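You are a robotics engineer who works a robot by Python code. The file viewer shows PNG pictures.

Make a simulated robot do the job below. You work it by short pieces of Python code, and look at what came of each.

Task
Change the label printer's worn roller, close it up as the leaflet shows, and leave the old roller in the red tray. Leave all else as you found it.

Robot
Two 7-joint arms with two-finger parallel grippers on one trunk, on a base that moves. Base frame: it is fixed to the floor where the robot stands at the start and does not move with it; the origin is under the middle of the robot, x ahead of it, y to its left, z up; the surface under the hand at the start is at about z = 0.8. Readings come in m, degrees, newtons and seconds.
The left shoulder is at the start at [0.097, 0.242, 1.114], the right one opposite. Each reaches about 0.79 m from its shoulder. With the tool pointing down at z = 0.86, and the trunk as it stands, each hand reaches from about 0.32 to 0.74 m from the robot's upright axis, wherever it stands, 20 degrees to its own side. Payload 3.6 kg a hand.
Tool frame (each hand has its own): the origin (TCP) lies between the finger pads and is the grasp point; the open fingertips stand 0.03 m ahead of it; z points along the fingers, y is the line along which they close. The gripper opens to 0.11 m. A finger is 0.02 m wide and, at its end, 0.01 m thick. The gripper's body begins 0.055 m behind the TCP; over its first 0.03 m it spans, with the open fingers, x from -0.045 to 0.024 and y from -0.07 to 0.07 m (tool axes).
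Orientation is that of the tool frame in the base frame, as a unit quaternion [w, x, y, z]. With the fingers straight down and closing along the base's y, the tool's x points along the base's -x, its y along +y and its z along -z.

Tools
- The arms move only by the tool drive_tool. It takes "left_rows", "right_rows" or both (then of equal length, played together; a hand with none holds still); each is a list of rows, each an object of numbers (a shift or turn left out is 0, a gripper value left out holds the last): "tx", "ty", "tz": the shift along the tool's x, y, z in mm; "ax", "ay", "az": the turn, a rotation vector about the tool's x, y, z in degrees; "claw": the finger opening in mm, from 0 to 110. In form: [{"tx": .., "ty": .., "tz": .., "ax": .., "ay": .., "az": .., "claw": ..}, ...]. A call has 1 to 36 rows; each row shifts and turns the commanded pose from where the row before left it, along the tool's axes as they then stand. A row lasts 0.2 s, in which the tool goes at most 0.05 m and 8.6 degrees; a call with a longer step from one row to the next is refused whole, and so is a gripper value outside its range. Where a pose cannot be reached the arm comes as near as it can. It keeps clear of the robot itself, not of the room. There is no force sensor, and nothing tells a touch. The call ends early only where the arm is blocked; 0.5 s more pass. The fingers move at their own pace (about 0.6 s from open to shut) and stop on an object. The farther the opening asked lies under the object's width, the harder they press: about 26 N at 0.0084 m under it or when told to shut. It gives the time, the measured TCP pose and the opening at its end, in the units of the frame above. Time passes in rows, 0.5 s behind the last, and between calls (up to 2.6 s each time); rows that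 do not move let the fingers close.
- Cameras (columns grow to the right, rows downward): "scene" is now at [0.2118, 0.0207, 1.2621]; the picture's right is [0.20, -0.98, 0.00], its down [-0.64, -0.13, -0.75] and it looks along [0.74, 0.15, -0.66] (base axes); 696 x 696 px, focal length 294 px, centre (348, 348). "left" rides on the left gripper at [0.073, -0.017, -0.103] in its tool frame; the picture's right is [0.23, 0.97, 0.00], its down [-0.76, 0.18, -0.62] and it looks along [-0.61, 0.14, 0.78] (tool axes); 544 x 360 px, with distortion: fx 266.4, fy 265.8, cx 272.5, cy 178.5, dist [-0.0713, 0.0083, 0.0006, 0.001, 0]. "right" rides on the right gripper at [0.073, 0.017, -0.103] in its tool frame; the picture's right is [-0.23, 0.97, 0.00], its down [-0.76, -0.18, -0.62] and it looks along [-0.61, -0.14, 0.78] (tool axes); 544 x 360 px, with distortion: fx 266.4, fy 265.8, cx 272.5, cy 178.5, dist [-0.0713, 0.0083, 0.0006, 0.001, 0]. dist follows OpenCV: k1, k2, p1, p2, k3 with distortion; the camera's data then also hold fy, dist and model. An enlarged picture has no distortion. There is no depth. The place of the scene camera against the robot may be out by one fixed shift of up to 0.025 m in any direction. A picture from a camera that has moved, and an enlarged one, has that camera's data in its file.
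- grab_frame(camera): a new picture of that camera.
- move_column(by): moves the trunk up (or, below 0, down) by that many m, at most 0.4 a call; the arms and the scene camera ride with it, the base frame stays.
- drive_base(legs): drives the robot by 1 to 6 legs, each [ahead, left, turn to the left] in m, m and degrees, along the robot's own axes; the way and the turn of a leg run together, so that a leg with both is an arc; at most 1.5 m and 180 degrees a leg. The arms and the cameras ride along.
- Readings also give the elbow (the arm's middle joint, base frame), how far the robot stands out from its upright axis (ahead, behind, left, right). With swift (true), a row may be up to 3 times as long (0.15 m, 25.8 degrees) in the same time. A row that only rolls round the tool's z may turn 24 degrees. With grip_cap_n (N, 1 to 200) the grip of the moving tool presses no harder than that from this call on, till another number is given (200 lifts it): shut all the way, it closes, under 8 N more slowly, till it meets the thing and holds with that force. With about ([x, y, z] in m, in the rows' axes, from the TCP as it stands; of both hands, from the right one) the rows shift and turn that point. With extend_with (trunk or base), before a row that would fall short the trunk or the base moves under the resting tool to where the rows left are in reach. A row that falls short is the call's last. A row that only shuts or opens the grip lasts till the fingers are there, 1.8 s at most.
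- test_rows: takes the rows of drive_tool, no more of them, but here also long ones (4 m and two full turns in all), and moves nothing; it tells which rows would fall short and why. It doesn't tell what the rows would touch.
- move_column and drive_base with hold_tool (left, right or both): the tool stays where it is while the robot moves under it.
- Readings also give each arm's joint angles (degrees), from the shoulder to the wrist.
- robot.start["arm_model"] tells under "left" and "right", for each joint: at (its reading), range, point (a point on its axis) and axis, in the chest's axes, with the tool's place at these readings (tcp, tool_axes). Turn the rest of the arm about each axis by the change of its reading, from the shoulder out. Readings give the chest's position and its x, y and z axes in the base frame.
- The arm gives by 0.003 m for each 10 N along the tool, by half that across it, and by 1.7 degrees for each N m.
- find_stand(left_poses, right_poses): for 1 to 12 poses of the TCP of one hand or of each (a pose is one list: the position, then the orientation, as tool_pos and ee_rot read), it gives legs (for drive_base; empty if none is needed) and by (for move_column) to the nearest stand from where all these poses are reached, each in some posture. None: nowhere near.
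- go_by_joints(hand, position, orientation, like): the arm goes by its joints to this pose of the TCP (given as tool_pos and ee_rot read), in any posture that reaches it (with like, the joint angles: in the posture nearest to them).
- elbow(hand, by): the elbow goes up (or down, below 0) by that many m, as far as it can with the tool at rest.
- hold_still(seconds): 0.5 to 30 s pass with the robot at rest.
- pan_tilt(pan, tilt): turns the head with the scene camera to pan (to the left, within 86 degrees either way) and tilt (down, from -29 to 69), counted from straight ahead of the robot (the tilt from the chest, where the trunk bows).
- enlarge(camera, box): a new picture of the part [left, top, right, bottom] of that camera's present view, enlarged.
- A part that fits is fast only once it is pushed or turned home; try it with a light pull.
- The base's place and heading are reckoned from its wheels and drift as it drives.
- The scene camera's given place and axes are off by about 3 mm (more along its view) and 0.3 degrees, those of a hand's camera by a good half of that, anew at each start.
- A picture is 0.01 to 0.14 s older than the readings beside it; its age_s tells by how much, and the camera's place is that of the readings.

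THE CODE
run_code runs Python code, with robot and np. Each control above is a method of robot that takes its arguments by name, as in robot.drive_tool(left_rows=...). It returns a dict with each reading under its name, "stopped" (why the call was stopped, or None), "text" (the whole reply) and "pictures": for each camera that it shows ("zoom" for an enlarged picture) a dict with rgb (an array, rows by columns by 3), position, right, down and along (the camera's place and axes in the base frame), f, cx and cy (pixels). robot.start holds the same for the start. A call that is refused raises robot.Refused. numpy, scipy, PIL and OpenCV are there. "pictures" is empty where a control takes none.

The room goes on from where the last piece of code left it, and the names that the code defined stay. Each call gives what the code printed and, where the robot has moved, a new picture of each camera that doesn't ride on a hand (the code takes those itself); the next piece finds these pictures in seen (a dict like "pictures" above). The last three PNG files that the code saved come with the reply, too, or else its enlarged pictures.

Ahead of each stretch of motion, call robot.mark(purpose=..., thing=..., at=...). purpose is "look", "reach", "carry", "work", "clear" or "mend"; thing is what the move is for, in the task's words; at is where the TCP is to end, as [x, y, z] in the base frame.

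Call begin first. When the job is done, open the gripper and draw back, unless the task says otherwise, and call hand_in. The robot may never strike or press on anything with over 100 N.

Request:
begin()

```text
The code runs in /workdir/runs/start0.
t: 0.0
left_tool_pos: [0.3274, 0.346, 1.1022]
left_ee_rot: [0.0, 0.0, 1.0, 0.0]
left_width: 0.11
left_joint angles: [28.4, 136.6, -0.3, 129.9, 163.9, -90.7, 53.8]
left_elbow: [0.0628, 0.4537, 1.3379]
right_tool_pos: [0.4591, -0.0379, 1.0967]
right_ee_rot: [-0.001, 0.0, 1.0, 0.0]
right_width: 0.1101
right_joint angles: [135.0, 17.8, -98.7, 94.9, -94.1, 108.8, -140.4]
right_elbow: [0.3592, -0.3088, 1.2723]
trunk travel left (down, up): [-0.232, 0.532]
robot x, y, heading: [0.0006, -0.0018, 0.0]
stands out: [0.517, 0.318, 0.533, 0.371]
chest position: [0.0782, -0.0002, 1.1178]
chest axes: [[0.9764, 0.0, -0.2161], [0.0, 1.0, -0.0001], [0.2161, 0.0001, 0.9764]]
head pan, tilt: [11.5, 41.0]
at 0 s; pictures: scene
```

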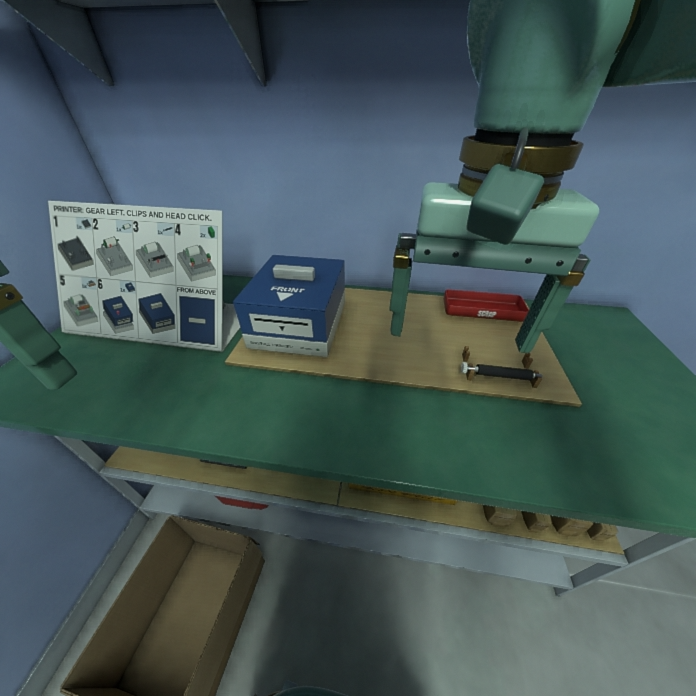

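```python
from PIL import Image
def save(p,name):
    Image.fromarray(np.asarray(p['rgb']).astype(np.uint8)).save(name)
r=robot.enlarge(camera='scene',box=[40,185,235,360]); save(r['pictures']['zoom'],'a.png'); print(r['text'])
r=robot.enlarge(camera='scene',box=[215,235,365,385]); save(r['pictures']['zoom'],'b.png')
r=robot.enlarge(camera='scene',box=[430,270,590,420]); save(r['pictures']['zoom'],'c.png')
print(robot.start.keys()); print(robot.start['arm_model'])
print({k:v for k,v in robot.start['pictures']['scene'].items() if k!='rgb'})
```

```text
3.57 times; it has an f, cx and cy of its own
dict_keys(['stopped', 'text', 't', 'left_tool_pos', 'left_ee_rot', 'left_width', 'left_joint angles', 'left_elbow', 'right_tool_pos', 'right_ee_rot', 'right_width', 'right_joint angles', 'right_elbow', 'trunk travel left (down, up)', 'robot x, y, heading', 'stands out', 'chest position', 'chest axes', 'head pan, tilt', 'pictures', 'arm_model'])
{'left': {'at': [28.42, 136.63, -0.25, 129.92, 163.86, -90.73, 53.78], 'range': [[-66.0, 170.0], [-23.0, 147.0], [-147.0, 147.0], [2.0, 144.0], [-164.0, 164.0], [-164.0, 164.0], [-172.0, 172.0]], 'point': [[0.0194, 0.1735, 0.0002], [0.0194, 0.2416, 0.0002], [-0.013, 0.3058, 0.06], [-0.063, 0.4559, 0.2135], [0.0285, 0.4309, 0.2323], [0.2043, 0.3451, 0.2231], [0.2162, 0.3451, 0.1694]], 'axis': [[0.0, -1.0, -0.0001], [0.8793, 0.0, 0.4763], [0.3463, -0.6866, -0.6393], [0.3232, 0.7271, -0.6058], [-0.8977, 0.4381, 0.047], [-0.7899, -0.5128, 0.3362], [-0.2173, -0.0007, 0.9761]], 'slides': [False, False, False, False, False, False, False], 'tcp': [0.2456, 0.3452, 0.0376], 'tool_axes': [[-0.9761, -0.0012, -0.2173], [-0.0013, 1.0, 0.0004], [0.2173, 0.0007, -0.9761]]}, 'right': {'at': [135.0, 17.83, -98.66, 94.94, -94.05, 108.84, -140.39], 'range':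 [[-66.0, 170.0], [-23.0, 147.0], [-147.0, 147.0], [2.0, 144.0], [-164.0, 164.0], [-164.0, 164.0], [-172.0, 172.0]], 'point': [[0.0194, -0.1738, 0.0001], [0.0194, -0.2419, 0.0001], [0.0824, -0.2705, 0.0632], [0.2387, -0.31, 0.2134], [0.2831, -0.2277, 0.2378], [0.3343, -0.0389, 0.2475], [0.3461, -0.0389, 0.1938]], 'axis': [[0.0, -1.0, -0.0001], [0.7075, 0.0001, -0.7067], [0.6728, -0.3063, 0.6734], [-0.6668, 0.1432, 0.7313], [0.2613, 0.964, 0.0496], [-0.4313, 0.667, -0.6075], [0.2157, 0.0, -0.9765]], 'slides': [False, False, False, False, False, False, False], 'tcp': [0.3752, -0.0389, 0.062], 'tool_axes': [[-0.9765, -0.0001, -0.2157], [-0.0001, 1.0, 0.0], [0.2157, 0.0, -0.9765]]}}
{'position': array([0.2118, 0.0207, 1.2621]), 'right': array([ 0.1995, -0.9799,  0.    ]), 'down': array([-0.6434, -0.131 , -0.7543]), 'along': array([ 0.7391,  0.1505, -0.6566]), 'f': 294.3, 'cx': 348.0, 'cy': 348.0, 'age_s': 0.077}
at 0 s; pictures: a.png, b.png, c.png
```

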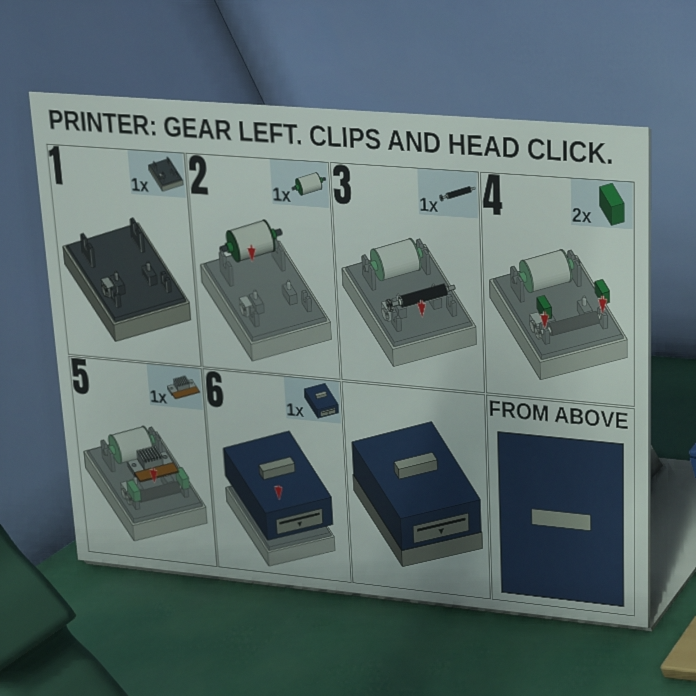

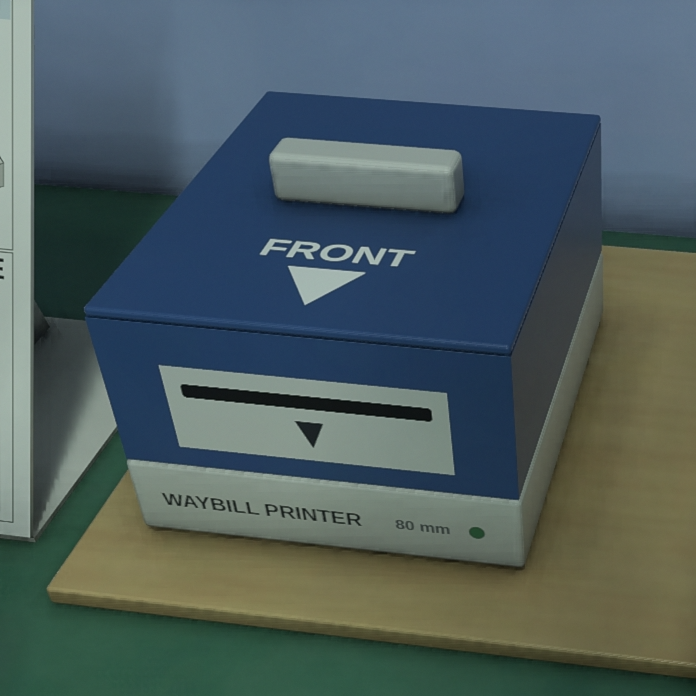

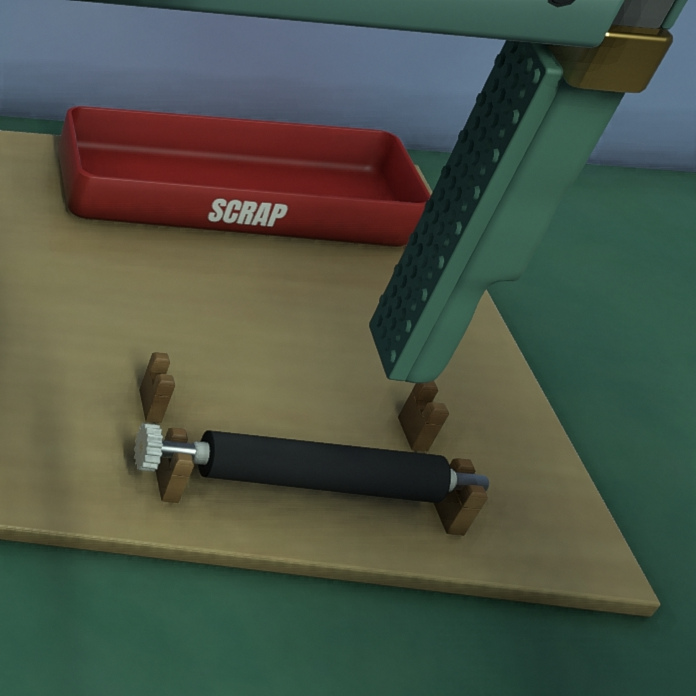

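```python
r=robot.enlarge(camera='scene',box=[50,212,140,292]); save(r['pictures']['zoom'],'a.png')
r=robot.enlarge(camera='scene',box=[130,212,222,292]); save(r['pictures']['zoom'],'b.png')
r=robot.enlarge(camera='scene',box=[55,268,145,348]); save(r['pictures']['zoom'],'c.png')
```

```text
at 0 s; pictures: a.png, b.png, c.png
```

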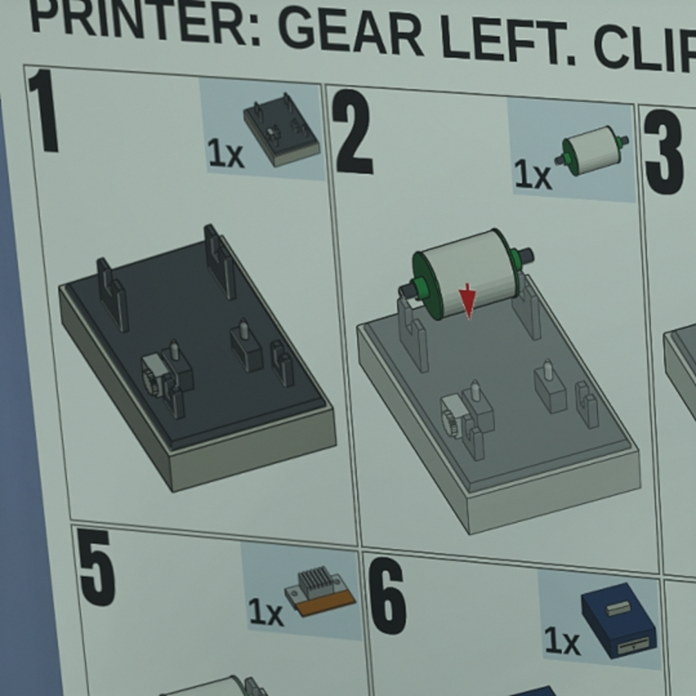

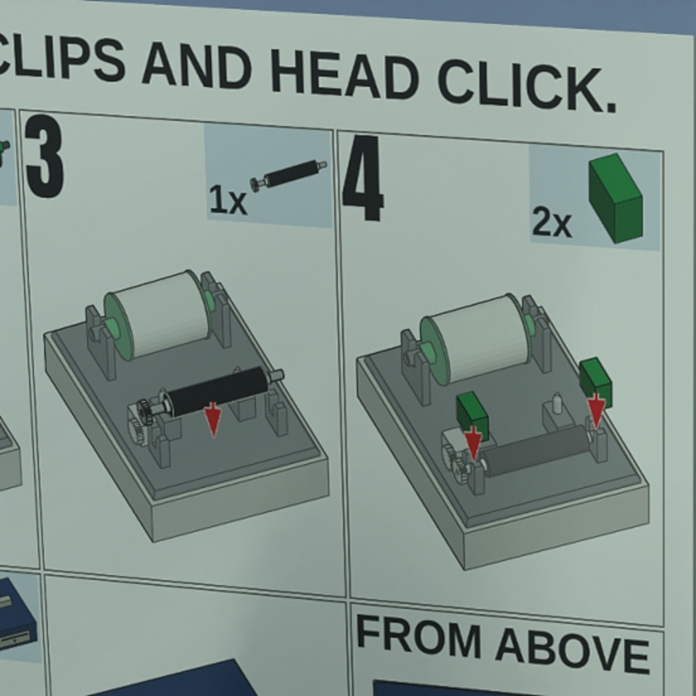

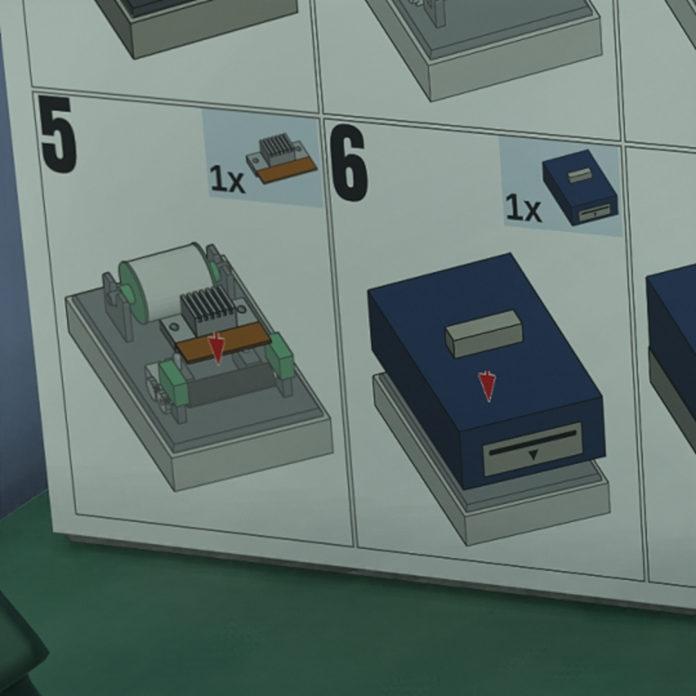

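```python
r=robot.grab_frame(camera='right'); R0=r['pictures']['right']; save(R0,'a.png'); print({k:v for k,v in R0.items() if k!='rgb'})
r=robot.grab_frame(camera='left'); L0=r['pictures']['left']; save(L0,'b.png'); print({k:v for k,v in L0.items() if k!='rgb'})
S0=robot.start['pictures']['scene']
```

```text
{'position': array([ 0.3862, -0.0222,  1.2015]), 'right': array([2.267e-01, 9.740e-01, 1.000e-04]), 'down': array([ 0.7614, -0.1773,  0.6236]), 'along': array([ 0.6074, -0.1412, -0.7818]), 'f': 266.4, 'cx': 272.5, 'cy': 178.5, 'fy': 265.8, 'dist': array([-0.0713,  0.0083,  0.0006,  0.001 ,  0.    ]), 'model': 'radial', 'age_s': 0.085}
{'position': array([0.254 , 0.3276, 1.2047]), 'right': array([-0.2267,  0.974 ,  0.001 ]), 'down': array([0.7608, 0.1764, 0.6246]), 'along': array([ 0.6082,  0.1423, -0.781 ]), 'f': 266.4, 'cx': 272.5, 'cy': 178.5, 'fy': 265.8, 'dist': array([-0.0713,  0.0083,  0.0006,  0.001 ,  0.    ]), 'model': 'radial', 'age_s': 0.078}
at 0 s; pictures: a.png, b.png
```

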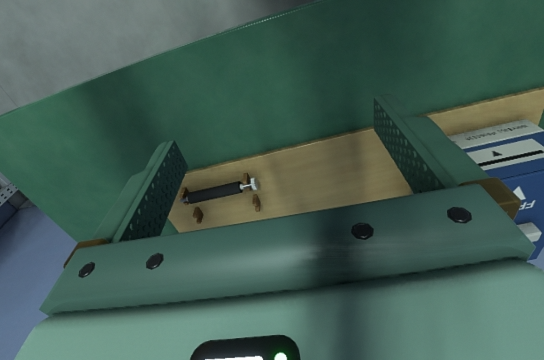

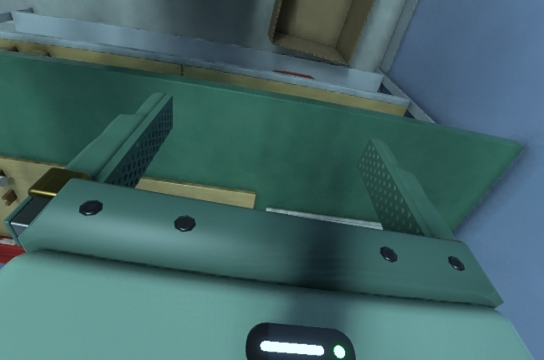

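```python
import cv2
from scipy.spatial.transform import Rotation as Rot
def ray(p,u,v):
    if 'dist' in p and p.get('dist') is not None and np.any(p['dist']):
        K=np.array([[p['f'],0,p['cx']],[0,p['fy'],p['cy']],[0,0,1]])
        x,y=cv2.undistortPoints(np.array([[[u,v]]],float),K,np.array(p['dist'],float))[0,0]
    else:
        x=(u-p['cx'])/p['f']; y=(v-p['cy'])/p.get('fy',p['f'])
    d=x*np.array(p['right'])+y*np.array(p['down'])+np.array(p['along'])
    return np.array(p['position'],float), d/np.linalg.norm(d)
def hit(p,u,v,z):
    o,d=ray(p,u,v); return o+d*(z-o[2])/d[2]
def hitax(p,u,v,ax,val):
    o,d=ray(p,u,v); return o+d*(val-o[ax])/d[ax]
def proj(p,X):
    X=np.asarray(X,float)-p['position']
    c=np.array([X@p['right'],X@p['down'],X@p['along']])
    x,y=c[0]/c[2],c[1]/c[2]
    if 'dist' in p and p.get('dist') is not None and np.any(p['dist']):
        k1,k2,p1,p2,k3=p['dist']; r2=x*x+y*y; s=1+k1*r2+k2*r2*r2+k3*r2**3
        x,y=x*s+2*p1*x*y+p2*(r2+2*x*x), y*s+p1*(r2+2*y*y)+2*p2*x*y
    return np.array([p['f']*x+p['cx'],p.get('fy',p['f'])*y+p['cy']])
def tri(*obs):
    A=np.zeros((3,3));b=np.zeros(3);rs=[]
    for p,u,v in obs:
        o,d=ray(p,u,v); M=np.eye(3)-np.outer(d,d); A+=M;b+=M@o; rs.append((o,M))
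    X=np.linalg.solve(A,b)
    return X.round(4),[round(float(np.linalg.norm(M@(X-o))),4) for o,M in rs]
def zoom(cam,box,name=None):
    p=robot.enlarge(camera=cam,box=box)['pictures']['zoom']
    if name: save(p,name)
    return p
ZR1=zoom('right',[170,150,280,240],'a.png')
ZR2=zoom('right',[434,80,544,260],'b.png')
ZL1=zoom('left',[130,150,400,250],'c.png')
ZS1=zoom('scene',[215,235,365,385]); ZS2=zoom('scene',[430,270,590,420])
for z in (ZR1,ZR2,ZL1): print(z['rgb'].shape,{k:v for k,v in z.items() if k!='rgb'})
```

```text
(358, 544, 3) {'position': array([ 0.3862, -0.0222,  1.2015]), 'right': array([2.267e-01, 9.740e-01, 1.000e-04]), 'down': array([ 0.7614, -0.1773,  0.6236]), 'along': array([ 0.6074, -0.1412, -0.7818]), 'f': 1043.6, 'cx': 461.3, 'cy': 113.2, 'age_s': 0.085}
(358, 544, 3) {'position': array([ 0.3862, -0.0222,  1.2015]), 'right': array([2.267e-01, 9.740e-01, 1.000e-04]), 'down': array([ 0.7614, -0.1773,  0.6236]), 'along': array([ 0.6074, -0.1412, -0.7818]), 'f': 487.1, 'cx': -23.1, 'cy': 196.9, 'age_s': 0.085}
(358, 544, 3) {'position': array([0.254 , 0.3276, 1.2047]), 'right': array([-0.2267,  0.974 ,  0.001 ]), 'down': array([0.7608, 0.1764, 0.6246]), 'along': array([ 0.6082,  0.1423, -0.781 ]), 'f': 524.0, 'cx': 288.1, 'cy': 135.5, 'age_s': 0.078}
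at 0 s; pictures: a.png, b.png, c.png
```

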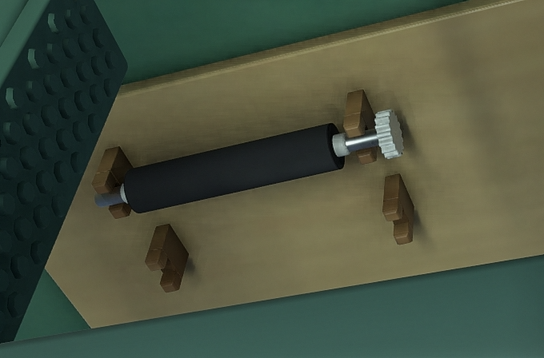

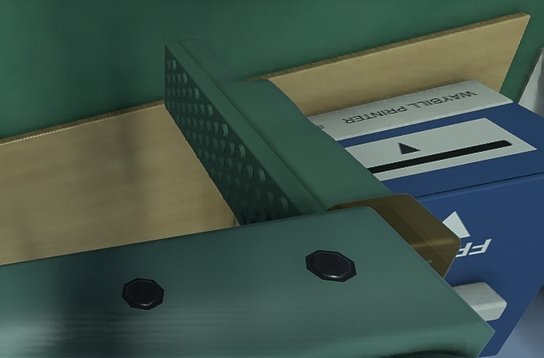

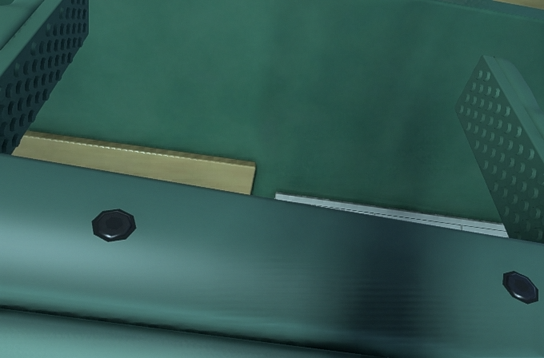

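```python
print('corner hands',tri((ZR2,529,16),(ZL1,255,166)))
print('corner all',tri((ZR2,529,16),(ZL1,255,166),(ZS1,48,591)))
print('corner R,S',tri((ZR2,529,16),(ZS1,48,591)))
print('gear',tri((ZR1,394,134),(ZS2,143,447)))
print('shaft end',tri((ZR1,97,202),(ZS2,487,483)))
print('tri tip',tri((ZR2,401,143),(ZS1,314,447)))
print('slot L',tri((ZR2,511,143),(ZS1,182,390)))
for z in (0.8,0.81,0.82):
  print(z,[hit(ZS1,*uv,z).round(3) for uv in [(48,591),(146,526),(524,568)]],hit(ZS2,659,604,z).round(3))
# fingers in scene
def Rq(q): return Rot.from_quat([q[1],q[2],q[3],q[0]]).as_matrix()
st=robot.start
Rr=Rq(st['right_ee_rot']); pr=np.array(st['right_tool_pos'])
for sy in (1,-1):
  for sx in (1,-1):
    X=pr+Rr@np.array([0.01*sx,0.055*sy,0.03]); print(X.round(4),proj(S0,X).round(1),proj(ZS2,X).round(1),proj(R0,X).round(1),proj(ZR1,X).round(1),proj(ZR2,X).round(1))
ZF=zoom('scene',[370,270,450,350],'a.png')
ZF2=zoom('scene',[10,320,90,400],'b.png')
Rl=Rq(st['left_ee_rot']); pl=np.array(st['left_tool_pos'])
for sx in (1,-1):
    print(proj(ZF,pr+Rr@np.array([0.01*sx,0.055,0.03])),proj(ZF2,pl+Rl@np.array([0.01*sx,-0.055,0.03])))
```

```text
corner hands (array([0.611 , 0.3765, 0.8077]), [0.0012, 0.0012])
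corner all (array([0.6113, 0.3761, 0.8112]), [0.0015, 0.0037, 0.005])
corner R,S (array([0.6089, 0.3713, 0.8177]), [0.003, 0.003])
gear (array([ 0.6659, -0.1192,  0.8472]), [0.0014, 0.0014])
shaft end (array([ 0.6857, -0.2748,  0.8344]), [0.0022, 0.0022])
tri tip (array([0.6518, 0.2459, 0.8904]), [0.0021, 0.0021])
slot L (array([0.6516, 0.3032, 0.9123]), [0.0028, 0.0028])
0.8 [array([0.628, 0.389, 0.8  ]), array([0.682, 0.364, 0.8  ]), array([0.69 , 0.165, 0.8  ])] [ 0.66  -0.356  0.8  ]
0.81 [array([0.619, 0.381, 0.81 ]), array([0.672, 0.357, 0.81 ]), array([0.68 , 0.162, 0.81 ])] [ 0.65  -0.348  0.81 ]
0.82 [array([0.61 , 0.373, 0.82 ]), array([0.662, 0.349, 0.82 ]), array([0.67 , 0.159, 0.82 ])] [ 0.64 -0.34  0.82]
[0.449  0.0171 1.0667] [397.4 343.3] [-141.9  340.9] [372.3  96.7] [ 858.4 -213.3] [162.3  44.5]
[0.469  0.0171 1.0667] [398.8 331.7] [-135.8  290.1] [372.5 129.6] [857.7 -81.2] [161.9 106.2]
[ 0.449  -0.0929  1.0667] [510.9 357.9] [352.1 404.1] [178.8 138. ] [ 89.9 -47.7] [-196.4  121.8]
[ 0.469  -0.0929  1.0667] [506.8 344.9] [334.2 347.4] [192.6 165. ] [145.8  59.9] [-170.4  172. ]
[238.17404277 638.11040271] [376.47901699 663.12792506]
[250.29603645 536.61061499] [562.83741307 511.52098482]
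at 0 s; pictures: a.png, b.png
```

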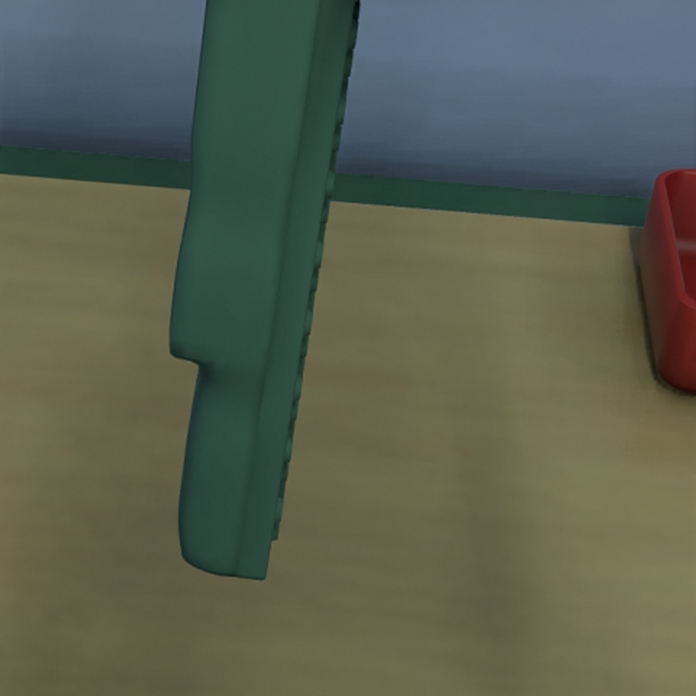

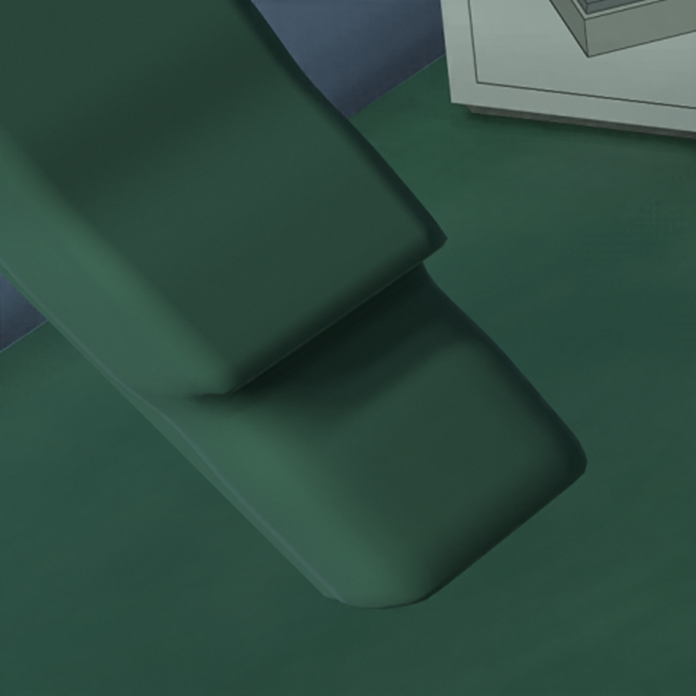

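```python
from scipy.optimize import least_squares
def shifted(p,s):
    q=dict(p); q['position']=np.array(p['position'])+s; return q
def res(s):
    out=[]
    for p,X,uv in [(ZF,pr+Rr@np.array([0.009,0.0565,0.03]),(265,579)),(ZS2,pr+Rr@np.array([0.009,-0.0565,0.03]),(390,379)),(ZS2,pr+Rr@np.array([-0.009,-0.0565,0.03]),(370,325))]:
        o,d=ray(shifted(p,s),*uv); out+=list((np.eye(3)-np.outer(d,d))@(X-o))
    for obs in [((ZR2,529,16),(ZL1,255,166),(ZS1,48,591)),((ZR1,394,134),(ZS2,143,447)),((ZR1,97,202),(ZS2,487,483)),((ZR2,401,143),(ZS1,314,447)),((ZR2,511,143),(ZS1,182,390))]:
        obs=list(obs); obs[-1]=(shifted(obs[-1][0],s),)+obs[-1][1:]
        A=np.zeros((3,3));b=np.zeros(3);rs=[]
        for p,u,v in obs:
            o,d=ray(p,u,v); M=np.eye(3)-np.outer(d,d); A+=M;b+=M@o; rs.append((o,M))
        X=np.linalg.solve(A,b)
        for o,M in rs: out+=list(0.5*M@(X-o))
    return np.array(out)
sol=least_squares(res,np.zeros(3)); SH=sol.x; print(SH,np.abs(sol.fun).max())
A1=shifted(ZS1,SH);A2=shifted(ZS2,SH)
print('corner all',tri((ZR2,529,16),(ZL1,255,166),(A1,48,591)))
print('gear',tri((ZR1,394,134),(A2,143,447)))
print('shaft end',tri((ZR1,97,202),(A2,487,483)))
print('tri tip',tri((ZR2,401,143),(A1,314,447)))
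print('slot L',tri((ZR2,511,143),(A1,182,390)))
for z in (0.8,0.81):
  print(z,[hit(A1,*uv,z).round(3) for uv in [(48,591),(146,526),(524,568)]],hit(A2,659,604,z).round(3))
```

```text
[ 0.00026945  0.00324623 -0.00845958] 0.0006697768738826299
corner all (array([0.6108, 0.3766, 0.809 ]), [0.0007, 0.0019, 0.0016])
gear (array([ 0.6911, -0.1257,  0.8158]), [0.0006, 0.0006])
shaft end (array([ 0.6999, -0.2834,  0.8153]), [0.0015, 0.0015])
tri tip (array([0.6604, 0.2542, 0.8775]), [0.0002, 0.0002])
slot L (array([0.6578, 0.3109, 0.9022]), [0.0001, 0.0001])
0.8 [array([0.621, 0.385, 0.8  ]), array([0.674, 0.361, 0.8  ]), array([0.682, 0.166, 0.8  ])] [ 0.652 -0.346  0.8  ]
0.81 [array([0.612, 0.377, 0.81 ]), array([0.664, 0.353, 0.81 ]), array([0.671, 0.163, 0.81 ])] [ 0.642 -0.338  0.81 ]
at 0 s; pictures: none, as the robot has not moved
```

```python
S0s=shifted(S0,SH)
for zb in (0.80,0.805,0.81):
    fl=hit(A1,146,526,zb); fr=hit(A1,524,568,zb)
    def vert(p,u,v,xy):
        o,d=ray(p,u,v); t=((xy[:2]-o[:2])@d[:2])/(d[:2]@d[:2]); return o+t*d
    tl=vert(A1,85,313,fl); tr=vert(A1,512,350,fr)
    print(zb,fl.round(4),fr.round(4),tl.round(4),tr.round(4), 'seam',vert(A1,128,460,fl).round(4),vert(A1,520,499,fr).round(4))
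    zt=(tl[2]+tr[2])/2
    c=[hit(A1,*uv,zt) for uv in [(85,311),(512,348),(600,116),(268,92)]]
    print('  top',np.round(c,4), np.mean(c,0).round(4))
    hb=[hit(A1,*uv,zt) for uv in [(274,199),(458,213)]]
    print('  handle front bottom',np.round(hb,4), vert(A1,270,153,hb[0]).round(4), vert(A1,459,168,hb[1]).round(4))
    zh=vert(A1,459,168,hb[1])[2]
    print('  handle top',[hit(A1,*uv,zh).round(4) for uv in [(280,138),(463,150)]])
zb=0.805
print('board',[hit(S0s,*uv,zb).round(3) for uv in [(226,362),(581,402),(345,287),(443,294),(528,304)]])
print('tray',[hit(A2,*uv,zb).round(3) for uv in [(70,215),(405,246)]],[hit(A2,*uv,zb+0.03).round(3) for uv in [(70,107),(392,131),(75,177),(430,200)]])
print('table',[hit(S0s,*uv,0.797).round(3) for uv in [(0,427),(348,484),(696,533),(627,308),(400,288)]])
print('leaflet',[hit(S0s,*uv,0.797).round(3) for uv in [(62,333),(222,351),(240,320)]])
print('stands',[hit(A2,*uv,zb).round(3) for uv in [(170,501),(455,534),(153,420),(420,451)]])
```

```text
0.8 [0.6739 0.3609 0.8   ] [0.6818 0.166  0.8   ] [0.6747 0.3599 0.9254] [0.682  0.1654 0.9269] seam [0.6744 0.3603 0.8422] [0.6818 0.1659 0.8439]
  top [[0.6751 0.36   0.9262]
 [0.6845 0.1661 0.9262]
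 [0.9178 0.1774 0.9262]
 [0.9111 0.3708 0.9262]] [0.7971 0.2686 0.9262]
  handle front bottom [[0.7904 0.3178 0.9262]
 [0.7949 0.223  0.9262]] [0.7913 0.316  0.9507] [0.7956 0.2208 0.9501]
  handle top [array([0.8092, 0.3181, 0.9501]), array([0.8146, 0.2244, 0.9501])]
0.805 [0.6688 0.3572 0.805 ] [0.6766 0.1644 0.805 ] [0.6696 0.3562 0.9291] [0.6768 0.1639 0.9305] seam [0.6693 0.3566 0.8467] [0.6767 0.1643 0.8484]
  top [[0.67   0.3563 0.9298]
 [0.6793 0.1646 0.9298]
 [0.9101 0.1757 0.9298]
 [0.9034 0.367  0.9298]] [0.7907 0.2659 0.9298]
  handle front bottom [[0.784  0.3146 0.9298]
 [0.7885 0.2208 0.9298]] [0.785  0.3127 0.9541] [0.7892 0.2186 0.9534]
  handle top [array([0.8026, 0.3149, 0.9534]), array([0.808 , 0.2222, 0.9534])]
0.81 [0.6638 0.3535 0.81  ] [0.6715 0.1628 0.81  ] [0.6645 0.3525 0.9327] [0.6716 0.1623 0.9341] seam [0.6642 0.3528 0.8513] [0.6715 0.1627 0.853 ]
  top [[0.6649 0.3526 0.9334]
 [0.6741 0.163  0.9334]
 [0.9023 0.174  0.9334]
 [0.8957 0.3631 0.9334]] [0.7842 0.2632 0.9334]
  handle front bottom [[0.7777 0.3113 0.9334]
 [0.782  0.2186 0.9334]] [0.7786 0.3095 0.9574] [0.7828 0.2164 0.9568]
  handle top [array([0.7961, 0.3116, 0.9568]), array([0.8014, 0.2199, 0.9568])]
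board [array([0.618, 0.381, 0.805]), array([ 0.652, -0.342,  0.805]), array([0.993, 0.192, 0.805]), array([ 1.01 , -0.099,  0.805]), array([ 1.002, -0.33 ,  0.805])]
tray [array([ 0.903, -0.103,  0.805]), array([ 0.91 , -0.297,  0.805])] [array([ 0.983, -0.1  ,  0.835]), array([ 0.993, -0.297,  0.835]), array([ 0.899, -0.099,  0.835]), array([ 0.915, -0.3  ,  0.835])]
table [array([0.388, 0.701, 0.797]), array([0.413, 0.065, 0.797]), array([ 0.442, -0.416,  0.797]), array([ 1.049, -0.603,  0.797]), array([1.034, 0.028, 0.797])]
leaflet [array([0.639, 0.844, 0.797]), array([0.657, 0.415, 0.797]), array([0.78 , 0.432, 0.797])]
stands [array([ 0.668, -0.138,  0.805]), array([ 0.673, -0.265,  0.805]), array([ 0.724, -0.136,  0.805]), array([ 0.727, -0.263,  0.805])]
at 0 s; pictures: none, as the robot has not moved
```

```python
print('legs',[hit(S0s,*uv,0).round(3) for uv in [(557,593),(148,517),(263,565),(215,696)]])
for z in (0.15,0.2,0.25,0.3): print('box rim',z,[hit(S0s,*uv,z).round(3) for uv in [(170,516),(258,543),(62,688),(190,696)]],'base',hit(S0s,310,687,z).round(3))
def Q(R):
    q=Rot.from_matrix(R).as_quat(); return [q[3],q[0],q[1],q[2]]
RD=np.diag([-1.,1,-1])
def Rz(a): return Rot.from_euler('z',a,degrees=True).as_matrix()
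def Ry(a): return Rot.from_euler('y',a,degrees=True).as_matrix()
def Rx(a): return Rot.from_euler('x',a,degrees=True).as_matrix()
def P(p,R): return [float(x) for x in list(p)+Q(R)]
for yl in (90,-90):
  for yr in (90,-90):
    L=[P([0.795,0.268,0.96],Rz(yl)@RD),P([0.795,0.268,1.08],Rz(yl)@RD),P([0.85,0.03,0.92],Rz(yl)@RD),P([0.72,0.33,0.89],RD),P([0.72,0.2,0.89],RD),P([0.55,0.25,0.83],RD)]
    Rr_=[P([0.72,0.26,0.885],Rz(yr)@RD),P([0.68,-0.2,0.845],Rz(yr)@RD),P([0.945,-0.2,0.85],Rz(yr)@RD)]
    print(yl,yr,robot.find_stand(left_poses=L,right_poses=Rr_)['text'])
zoom('scene',[150,470,500,696],'a.png');
```

```text
legs [array([ 0.549, -0.615,  0.   ]), array([0.481, 0.877, 0.   ]), array([0.426, 0.372, 0.   ]), array([0.122, 0.379, 0.   ])]
box rim 0.15 [array([0.467, 0.702, 0.15 ]), array([0.452, 0.371, 0.15 ]), array([0.069, 0.711, 0.15 ]), array([0.12 , 0.396, 0.15 ])] base [0.192 0.115 0.15 ]
box rim 0.2 [array([0.455, 0.672, 0.2  ]), array([0.441, 0.355, 0.2  ]), array([0.075, 0.68 , 0.2  ]), array([0.124, 0.379, 0.2  ])] base [0.193 0.111 0.2  ]
box rim 0.25 [array([0.444, 0.641, 0.25 ]), array([0.431, 0.339, 0.25 ]), array([0.082, 0.649, 0.25 ]), array([0.129, 0.362, 0.25 ])] base [0.194 0.107 0.25 ]
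box rim 0.3 [array([0.432, 0.61 , 0.3  ]), array([0.42 , 0.324, 0.3  ]), array([0.088, 0.618, 0.3  ]), array([0.133, 0.345, 0.3  ])] base [0.195 0.103 0.3  ]
90 90 legs: None
by: None
90 -90 legs: None
by: None
-90 90 legs: None
by: None
-90 -90 legs: None
by: None
at 0 s; pictures: scene, a.png
```

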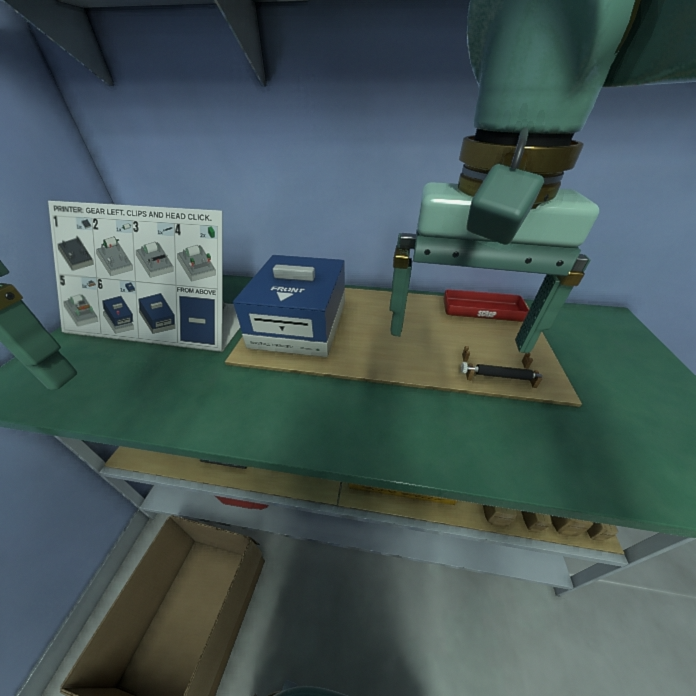

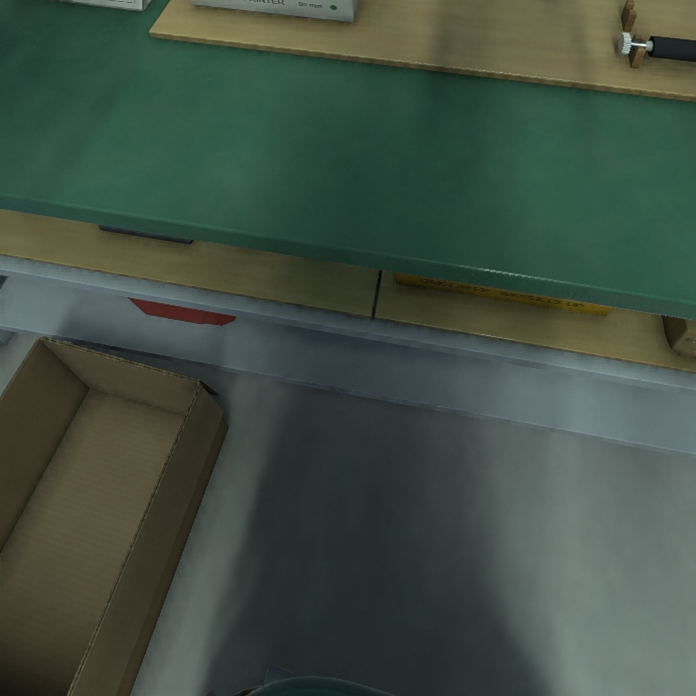

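```python
def fs(L=None,R=None):
    kw={}
    if L: kw['left_poses']=L
    if R: kw['right_poses']=R
    r=robot.find_stand(**kw); return r['legs'],r['by']
for y in (90,-90,0):
    print('L cover',y,fs(L=[P([0.795,0.268,0.96],Rz(y)@RD),P([0.795,0.268,1.08],Rz(y)@RD)]))
    print('L park',y,fs(L=[P([0.85,0.03,0.92],Rz(y)@RD)]))
    print('R cover',y,fs(R=[P([0.795,0.268,0.96],Rz(y)@RD),P([0.795,0.268,1.08],Rz(y)@RD)]))
    print('L roller',y,fs(L=[P([0.72,0.26,0.885],Rz(y)@RD)]))
    print('R roller',y,fs(R=[P([0.72,0.26,0.885],Rz(y)@RD)]))
    print('R new',y,fs(R=[P([0.68,-0.2,0.845],Rz(y)@RD)]))
    print('R tray',y,fs(R=[P([0.945,-0.2,0.85],Rz(y)@RD)]))
    print('R tray lean',y,fs(R=[P([0.945,-0.2,0.85],Ry(-35)@Rz(y)@RD)]))
```

```text
L cover 90 ([[0.225, 0.0, 0.0], [0.0, 0.0, -15.0]], 0.0)
L park 90 ([[0.225, -0.075, 0.0], [0.0, 0.0, -15.0]], 0.0)
R cover 90 ([[0.15, 0.075, 0.0], [0.0, 0.0, 60.0]], 0.0)
L roller 90 ([[0.15, 0.0, 0.0]], 0.0)
R roller 90 ([[0.15, 0.075, 0.0], [0.0, 0.0, 30.0]], -0.1)
R new 90 ([[0.075, 0.0, 0.0]], -0.1)
R tray 90 ([[0.225, -0.075, 0.0], [0.0, 0.0, 60.0]], 0.0)
R tray lean 90 ([[0.225, 0.0, 0.0], [0.0, 0.0, 15.0]], 0.0)
L cover -90 ([[0.225, 0.0, 0.0], [0.0, 0.0, -15.0]], 0.0)
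L park -90 ([[0.225, -0.075, 0.0], [0.0, 0.0, -15.0]], 0.0)
R cover -90 ([[0.15, 0.075, 0.0], [0.0, 0.0, 60.0]], 0.0)
L roller -90 ([[0.15, 0.0, 0.0]], 0.0)
R roller -90 ([[0.15, 0.075, 0.0], [0.0, 0.0, 30.0]], -0.1)
R new -90 ([[0.075, 0.0, 0.0]], -0.1)
R tray -90 ([[0.225, -0.075, 0.0], [0.0, 0.0, 60.0]], 0.0)
R tray lean -90 ([[0.225, 0.0, 0.0], [0.0, 0.0, 15.0]], 0.0)
L cover 0 ([[0.225, 0.0, 0.0], [0.0, 0.0, -15.0]], 0.0)
L park 0 ([[0.225, -0.075, 0.0], [0.0, 0.0, -15.0]], 0.0)
R cover 0 ([[0.15, 0.075, 0.0], [0.0, 0.0, 60.0]], 0.0)
L roller 0 ([[0.15, 0.0, 0.0]], 0.0)
R roller 0 ([[0.15, 0.075, 0.0], [0.0, 0.0, 30.0]], -0.1)
R new 0 ([[0.075, 0.0, 0.0]], -0.1)
R tray 0 ([[0.225, -0.075, 0.0], [0.0, 0.0, 60.0]], 0.0)
R tray lean 0 ([[0.225, 0.0, 0.0], [0.0, 0.0, 15.0]], 0.0)
at 0 s; pictures: scene
```

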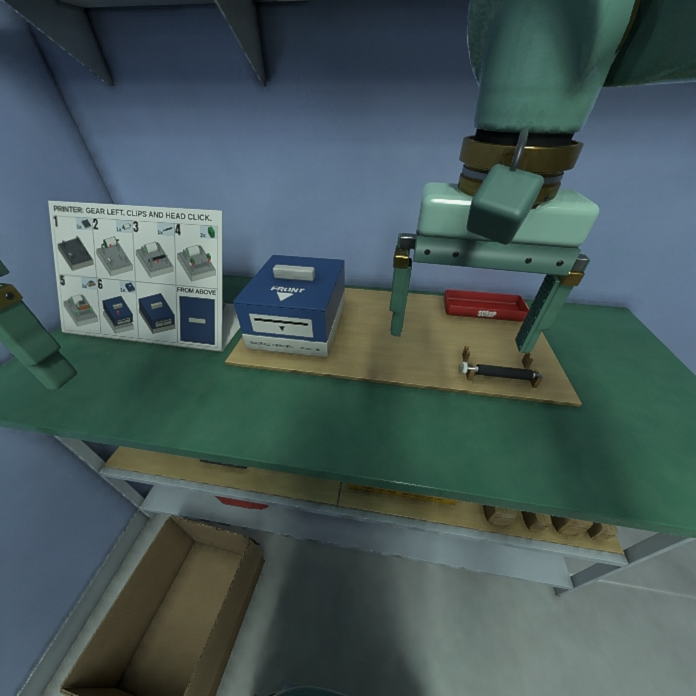

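```python
robot.mark(purpose='look',thing='floor before the bench',at=[0.3274,0.346,1.1022])
r=robot.pan_tilt(pan=11.5,tilt=62); print(r['text'])
```

```text
t: 1.2
left_tool_pos: [0.3274, 0.346, 1.1022]
left_ee_rot: [0.0, 0.0, 1.0, 0.0]
left_width: 0.11
left_joint angles: [28.4, 136.6, -0.3, 129.9, 163.9, -90.7, 53.8]
left_elbow: [0.0628, 0.4537, 1.3379]
right_tool_pos: [0.4591, -0.0379, 1.0967]
right_ee_rot: [-0.001, 0.0, 1.0, 0.0]
right_width: 0.1101
right_joint angles: [135.0, 17.8, -98.7, 94.9, -94.1, 108.8, -140.4]
right_elbow: [0.3592, -0.3088, 1.2723]
trunk travel left (down, up): [-0.232, 0.532]
robot x, y, heading: [0.0006, -0.0018, 0.0]
stands out: [0.517, 0.318, 0.533, 0.371]
chest position: [0.0782, -0.0002, 1.1178]
chest axes: [[0.9764, 0.0, -0.2161], [0.0, 1.0, -0.0001], [0.2161, 0.0001, 0.9764]]
head pan, tilt: [11.5, 62.0]
at 1 s; pictures: scene
```

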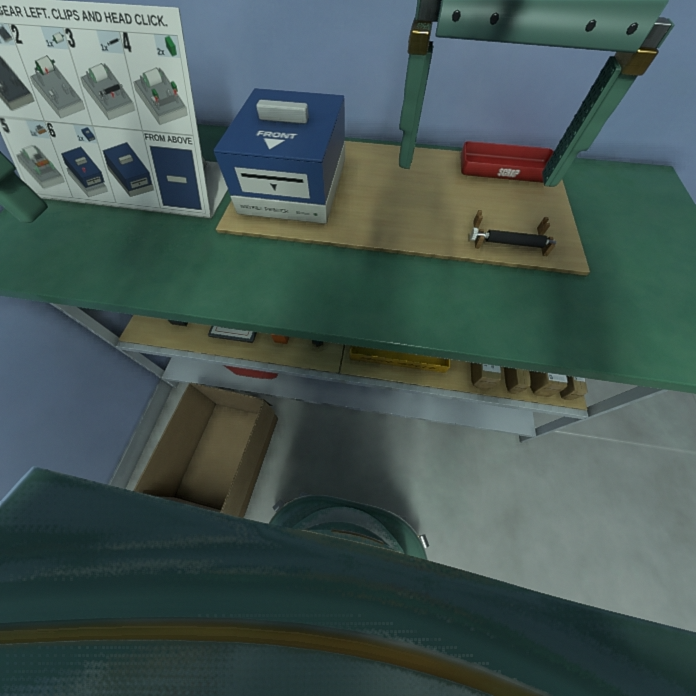

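```python
S1=shifted(seen['scene'],SH); print({k:v for k,v in S1.items() if k!='rgb'})
for z in (0.1,0.2,0.3,0.5,0.7):
    print(z,[hit(S1,*uv,z).round(3)[:2] for uv in [(272,515),(285,502),(330,496),(380,508),(420,535),(427,555)]])
print('box floor',[hit(S1,*uv,0).round(3) for uv in [(277,420),(245,515)]])
print('tri', tri((S0s,557,593),(S1,521,442)),tri((S0s,310,687),(S1,315,496)),tri((S0s,258,543),(S1,270,404)),tri((S0s,340,505),(S1,341,372)))
for z in (0.1,0.15,0.2): print('low shelf',z,[hit(S1,*uv,z).round(3) for uv in [(168,380),(350,409),(530,435)]])
Z=zoom('scene',[240,440,460,600],'a.png')
```

```text
{'position': array([0.18556945, 0.01854623, 1.22044042]), 'right': array([ 0.1995, -0.9799,  0.    ]), 'down': array([-0.8652, -0.1762, -0.4695]), 'along': array([ 0.4601,  0.0936, -0.8829]), 'f': 294.3, 'cx': 348.0, 'cy': 348.0, 'age_s': 0.087}
0.1 [array([0.105, 0.259]), array([0.15 , 0.228]), array([0.198, 0.084]), array([ 0.197, -0.089]), array([ 0.147, -0.226]), array([ 0.098, -0.252])]
0.2 [array([0.112, 0.238]), array([0.154, 0.209]), array([0.197, 0.078]), array([ 0.196, -0.079]), array([ 0.15 , -0.204]), array([ 0.106, -0.228])]
0.3 [array([0.12 , 0.216]), array([0.157, 0.191]), array([0.196, 0.072]), array([ 0.195, -0.069]), array([ 0.154, -0.183]), array([ 0.114, -0.204])]
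0.5 [array([0.134, 0.173]), array([0.163, 0.153]), array([0.194, 0.06 ]), array([ 0.193, -0.05 ]), array([ 0.161, -0.139]), array([ 0.129, -0.156])]
0.7 [array([0.148, 0.13 ]), array([0.169, 0.116]), array([0.192, 0.049]), array([ 0.191, -0.031]), array([ 0.168, -0.095]), array([ 0.145, -0.107])]
box floor [array([0.431, 0.369, 0.   ]), array([0.079, 0.376, 0.   ])]
tri (array([ 0.6121, -0.7398, -0.2394]), [0.0031, 0.0031]) (array([0.1918, 0.1012, 0.3726]), [0.0061, 0.0061]) (array([0.4509, 0.3685, 0.1569]), [0.0001, 0.0001]) (array([0.5169, 0.1073, 0.4271]), [0.0004, 0.0004])
low shelf 0.1 [array([0.478, 0.827, 0.1  ]), array([0.508, 0.076, 0.1  ]), array([ 0.545, -0.6  ,  0.1  ])]
low shelf 0.15 [array([0.465, 0.791, 0.15 ]), array([0.494, 0.074, 0.15 ]), array([ 0.529, -0.573,  0.15 ])]
low shelf 0.2 [array([0.452, 0.755, 0.2  ]), array([0.479, 0.071, 0.2  ]), array([ 0.513, -0.545,  0.2  ])]
at 1 s; pictures: a.png
```

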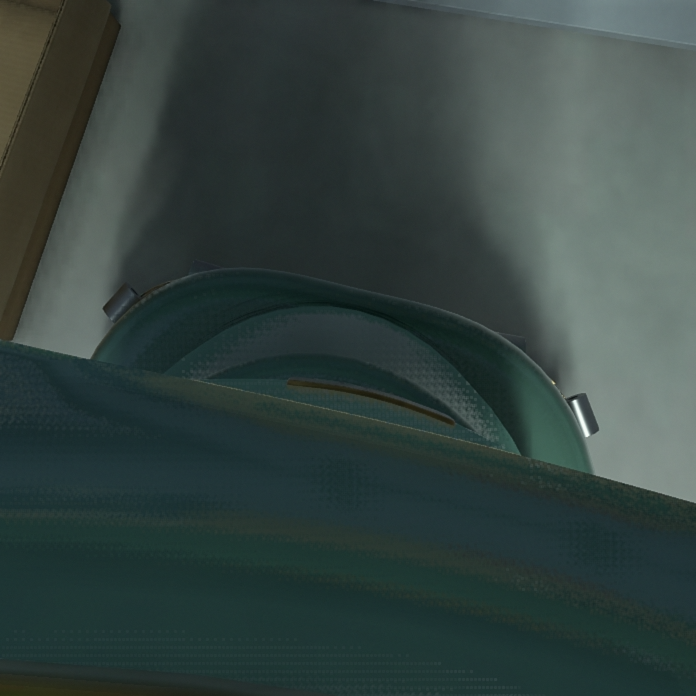

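```python
AM=robot.start['arm_model']
CH_p=np.array(st['chest position']); CH_R=np.array(st['chest axes']).T
def fk(hand,q,full=False):
    m=AM[hand]; R=np.eye(3); t=np.zeros(3); pts=[]
    for i in range(7):
        a=np.array(m['axis'][i]); a=a/np.linalg.norm(a); p=np.array(m['point'][i])
        pts.append(R@p+t)
        Ri=Rot.from_rotvec(a*np.radians(q[i]-m['at'][i])).as_matrix()
        t=t+R@(p-Ri@p); R=R@Ri
    pos=R@np.array(m['tcp'])+t; ax=R@np.array(m['tool_axes']).T
    if full: return pos,ax,pts
    return pos,ax
p,ax,pts=fk('right',AM['right']['at'],True); print(CH_p+CH_R@p,(CH_R@ax).round(3),CH_p+CH_R@pts[3])
def ik(hand,pw,Rw,q0,stand=(0,0,0),w=0.002):
    Rb=Rz(stand[2]); pb=np.array([stand[0],stand[1],0])
    pc=CH_R.T@(Rb.T@(np.array(pw)-pb)-CH_p); Rc=CH_R.T@Rb.T@Rw
    rg=np.array(AM[hand]['range']); q0=np.clip(np.array(q0,float),rg[:,0]+1.01,rg[:,1]-1.01)
    def f(q):
        p,a=fk(hand,q)
        return np.r_[(p-pc)*100,Rot.from_matrix(a@Rc.T).as_rotvec()*20,(q-q0)*w]
    s=least_squares(f,q0,bounds=(rg[:,0]+1,rg[:,1]-1))
    p,a,pts=fk(hand,s.x,True)
    return s.x,np.linalg.norm(p-pc),np.degrees(Rot.from_matrix(a@Rc.T).magnitude()),pb+Rb@(CH_p+CH_R@pts[3])
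def path(hand,poses,stand,q):
    q=np.array(q,float); p,a=fk(hand,q); Rb=Rz(stand[2])
    p=np.array([stand[0],stand[1],0])+Rb@(CH_p+CH_R@p); a=Rb@CH_R@a
    for name,pw,Rw in poses:
        rv=Rot.from_matrix(Rw@a.T).as_rotvec()
        for s in np.linspace(0,1,6)[1:]:
            q,e,er,el=ik(hand,p+(np.array(pw)-p)*s,Rot.from_rotvec(rv*s).as_matrix()@a,q,stand)
        print('  %-10s'%name,q.round(0),round(e,4),round(er,1),el.round(2))
        p=np.array(pw);a=Rw
Y=2.6
for stand in [(0.19,0.03,35),(0.20,0.05,28)]:
  for yx in (90,-90):
    print(stand,yx)
    RX=Rz(Y+yx)@RD; RY=Rz(Y)@RD
    path('right',[('cover',[0.795,0.268,0.965],RX),('coverup',[0.795,0.268,1.08],RX),('park',[0.87,0.035,0.92],RX),('head',[0.76,0.266,0.91],RX),('clipL',[0.71,0.33,0.9],RY),('clippark',[0.67,0.08,0.84],RY),('roller',[0.71,0.262,0.89],RX),('tray',[0.945,-0.2,0.85],RX),('new',[0.68,-0.2,0.85],RX)],stand,AM['right']['at'])
```

```text
[ 0.45794348 -0.0390938   1.09725997] [[-1. -0. -0.]
 [-0.  1. -0.]
 [ 0. -0. -1.]] [ 0.35738242 -0.31017866  1.27461169]
(0.19, 0.03, 35) 90
  cover      [ 140.   15. -143.   97.  -90.   49. -171.] 0.0391 25.0 [ 0.66 -0.02  1.28]
  coverup    [ 149.   20. -137.   99.  -90.   58. -171.] 0.0521 32.3 [ 0.64 -0.06  1.32]
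  park       [ 137.   51. -146.  112. -125.   61. -171.] 0.0557 30.6 [ 0.69 -0.19  1.21]
  head       [ 134.   14. -143.   98.  -90.   48. -171.] 0.0297 19.1 [ 0.66 -0.    1.26]
  clipL      [ 117.    6. -121.   66.  -87.   83. -121.] 0.0 0.0 [0.66 0.06 1.18]
  clippark   [ 126.   46. -137.  124. -110.   67.  -95.] 0.0 0.0 [ 0.71 -0.16  1.19]
  roller     [ 132.   13. -139.  101.  -90.   51. -171.] 0.0214 13.5 [0.67 0.   1.25]
  tray       [ 116.   79. -146.   90. -156.   30. -171.] 0.0844 42.5 [ 0.65 -0.31  1.11]
  new        [ 116.   79. -146.  143. -163.   96. -171.] 0.1171 28.2 [ 0.65 -0.32  1.11]
(0.19, 0.03, 35) -90
  cover      [ 115.   19. -106.   62. -106.  103.  -49.] 0.0 0.0 [ 0.7  -0.    1.17]
  coverup    [ 126.   15. -108.   52. -104.  117.  -62.] 0.0 0.0 [0.67 0.01 1.23]
  park       [ 117.   56. -113.   84. -110.   97.  -61.] 0.0 0.0 [ 0.71 -0.2   1.15]
  head       [ 110.   22. -105.   73. -109.   96.  -37.] 0.0 0.0 [ 0.7  -0.01  1.14]
  clipL      [ 110.    9. -109.   66. -103.   92. -121.] 0.0 0.0 [0.68 0.05 1.15]
  clippark   [ 112.   53. -118.  124. -121.   82. -101.] 0.0 0.0 [ 0.71 -0.19  1.13]
  roller     [ 106.   24. -101.   85. -116.   97.  -26.] 0.0 0.0 [ 0.71 -0.02  1.12]
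  tray       [ 105.   72. -110.   60. -107.   90.  -97.] 0.0 0.0 [ 0.67 -0.28  1.11]
  new        [ 104.  114. -108.  133. -130.   94.  -66.] 0.0 0.0 [ 0.49 -0.41  1.1 ]
(0.2, 0.05, 28) 90
  cover      [ 138.    9. -139.   95.  -90.   48. -171.] 0.0405 26.0 [ 0.65 -0.02  1.28]
  coverup    [ 147.   14. -132.   98.  -90.   57. -171.] 0.0532 33.2 [ 0.63 -0.06  1.32]
  park       [ 136.   42. -146.  111. -121.   55. -171.] 0.0508 30.0 [ 0.68 -0.19  1.23]
  head       [ 133.    7. -139.   96.  -90.   47. -171.] 0.0312 20.1 [ 0.66 -0.    1.25]
  clipL      [ 116.   -2. -120.   61.  -87.   84. -124.] 0.0 0.0 [0.65 0.06 1.17]
  clippark   [ 124.   38. -134.  121. -108.   66.  -96.] 0.0 0.0 [ 0.7  -0.16  1.19]
  roller     [ 131.    6. -136.   99.  -90.   51. -171.] 0.0229 14.6 [0.66 0.   1.25]
  tray       [ 117.   70. -146.   91. -153.   30. -171.] 0.0731 42.6 [ 0.64 -0.32  1.12]
  new        [ 119.   72. -146.  143. -160.   93. -171.] 0.1078 28.2 [ 0.64 -0.32  1.12]
(0.2, 0.05, 28) -90
  cover      [ 114.   10. -105.   57. -105.  103.  -52.] 0.0 0.0 [0.68 0.   1.17]
  coverup    [ 126.    6. -108.   46. -103.  117.  -65.] 0.0 0.0 [0.66 0.02 1.23]
  park       [ 115.   47. -111.   81. -109.   96.  -62.] 0.0 0.0 [ 0.7  -0.2   1.15]
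  head       [ 109.   13. -104.   69. -108.   96.  -40.] 0.0 0.0 [ 0.69 -0.01  1.14]
  clipL      [ 109.    1. -108.   61. -103.   93. -124.] 0.0 0.0 [0.66 0.05 1.14]
  clippark   [ 111.   46. -117.  121. -119.   82. -103.] 0.0 0.0 [ 0.7  -0.19  1.14]
  roller     [ 105.   16. -100.   82. -116.   97.  -29.] 0.0 0.0 [ 0.7  -0.02  1.12]
  tray       [ 103.   62. -108.   56. -106.   90.  -99.] 0.0 0.0 [ 0.67 -0.27  1.11]
  new        [ 105.  105. -108.  131. -129.   94.  -65.] 0.0 0.0 [ 0.5  -0.42  1.1 ]
at 1 s; pictures: none, as the robot has not moved
```

```python
robot.mark(purpose='reach',thing="label printer's cover",at=[0.611,0.237,1.097])
r=robot.drive_base(legs=[[0.201,-0.012,30]]); print(r['text'])
r=robot.pan_tilt(pan=-25,tilt=45); print(r['text']); cur=r
```

```text
t: 4.5
left_tool_pos: [0.3109, 0.5003, 1.101]
left_ee_rot: [0.0, -0.256, 0.967, 0.0]
left_width: 0.11
left_joint angles: [28.4, 136.6, -0.2, 130.0, 163.9, -90.7, 53.8]
left_elbow: [0.0271, 0.463, 1.341]
right_tool_pos: [0.616, 0.2315, 1.0965]
right_ee_rot: [-0.001, -0.256, 0.967, 0.0]
right_width: 0.1101
right_joint angles: [135.0, 17.8, -98.7, 94.9, -94.0, 108.9, -140.4]
right_elbow: [0.6631, -0.0555, 1.2732]
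trunk travel left (down, up): [-0.232, 0.532]
robot x, y, heading: [0.2003, 0.0397, 29.6]
stands out: [0.517, 0.302, 0.533, 0.371]
chest position: [0.2661, 0.0762, 1.1193]
chest axes: [[0.8485, 0.4829, -0.2163], [-0.4947, 0.8691, -0.0002], [0.1879, 0.1072, 0.9763]]
head pan, tilt: [11.5, 62.0]
t: 6.0
left_tool_pos: [0.3107, 0.5, 1.1011]
left_ee_rot: [0.0, -0.256, 0.967, 0.0]
left_width: 0.11
left_joint angles: [28.4, 136.6, -0.2, 130.0, 163.9, -90.7, 53.8]
left_elbow: [0.0271, 0.463, 1.341]
right_tool_pos: [0.6157, 0.2312, 1.0967]
right_ee_rot: [-0.001, -0.255, 0.967, 0.0]
right_width: 0.1101
right_joint angles: [135.0, 17.8, -98.7, 94.9, -94.0, 108.9, -140.4]
right_elbow: [0.6631, -0.0555, 1.2732]
trunk travel left (down, up): [-0.232, 0.532]
robot x, y, heading: [0.2002, 0.0396, 29.6]
stands out: [0.517, 0.302, 0.533, 0.371]
chest position: [0.2658, 0.0759, 1.1193]
chest axes: [[0.8487, 0.4828, -0.2161], [-0.4945, 0.8692, -0.0001], [0.1878, 0.107, 0.9764]]
head pan, tilt: [-24.9, 44.9]
at 6 s; pictures: scene
```

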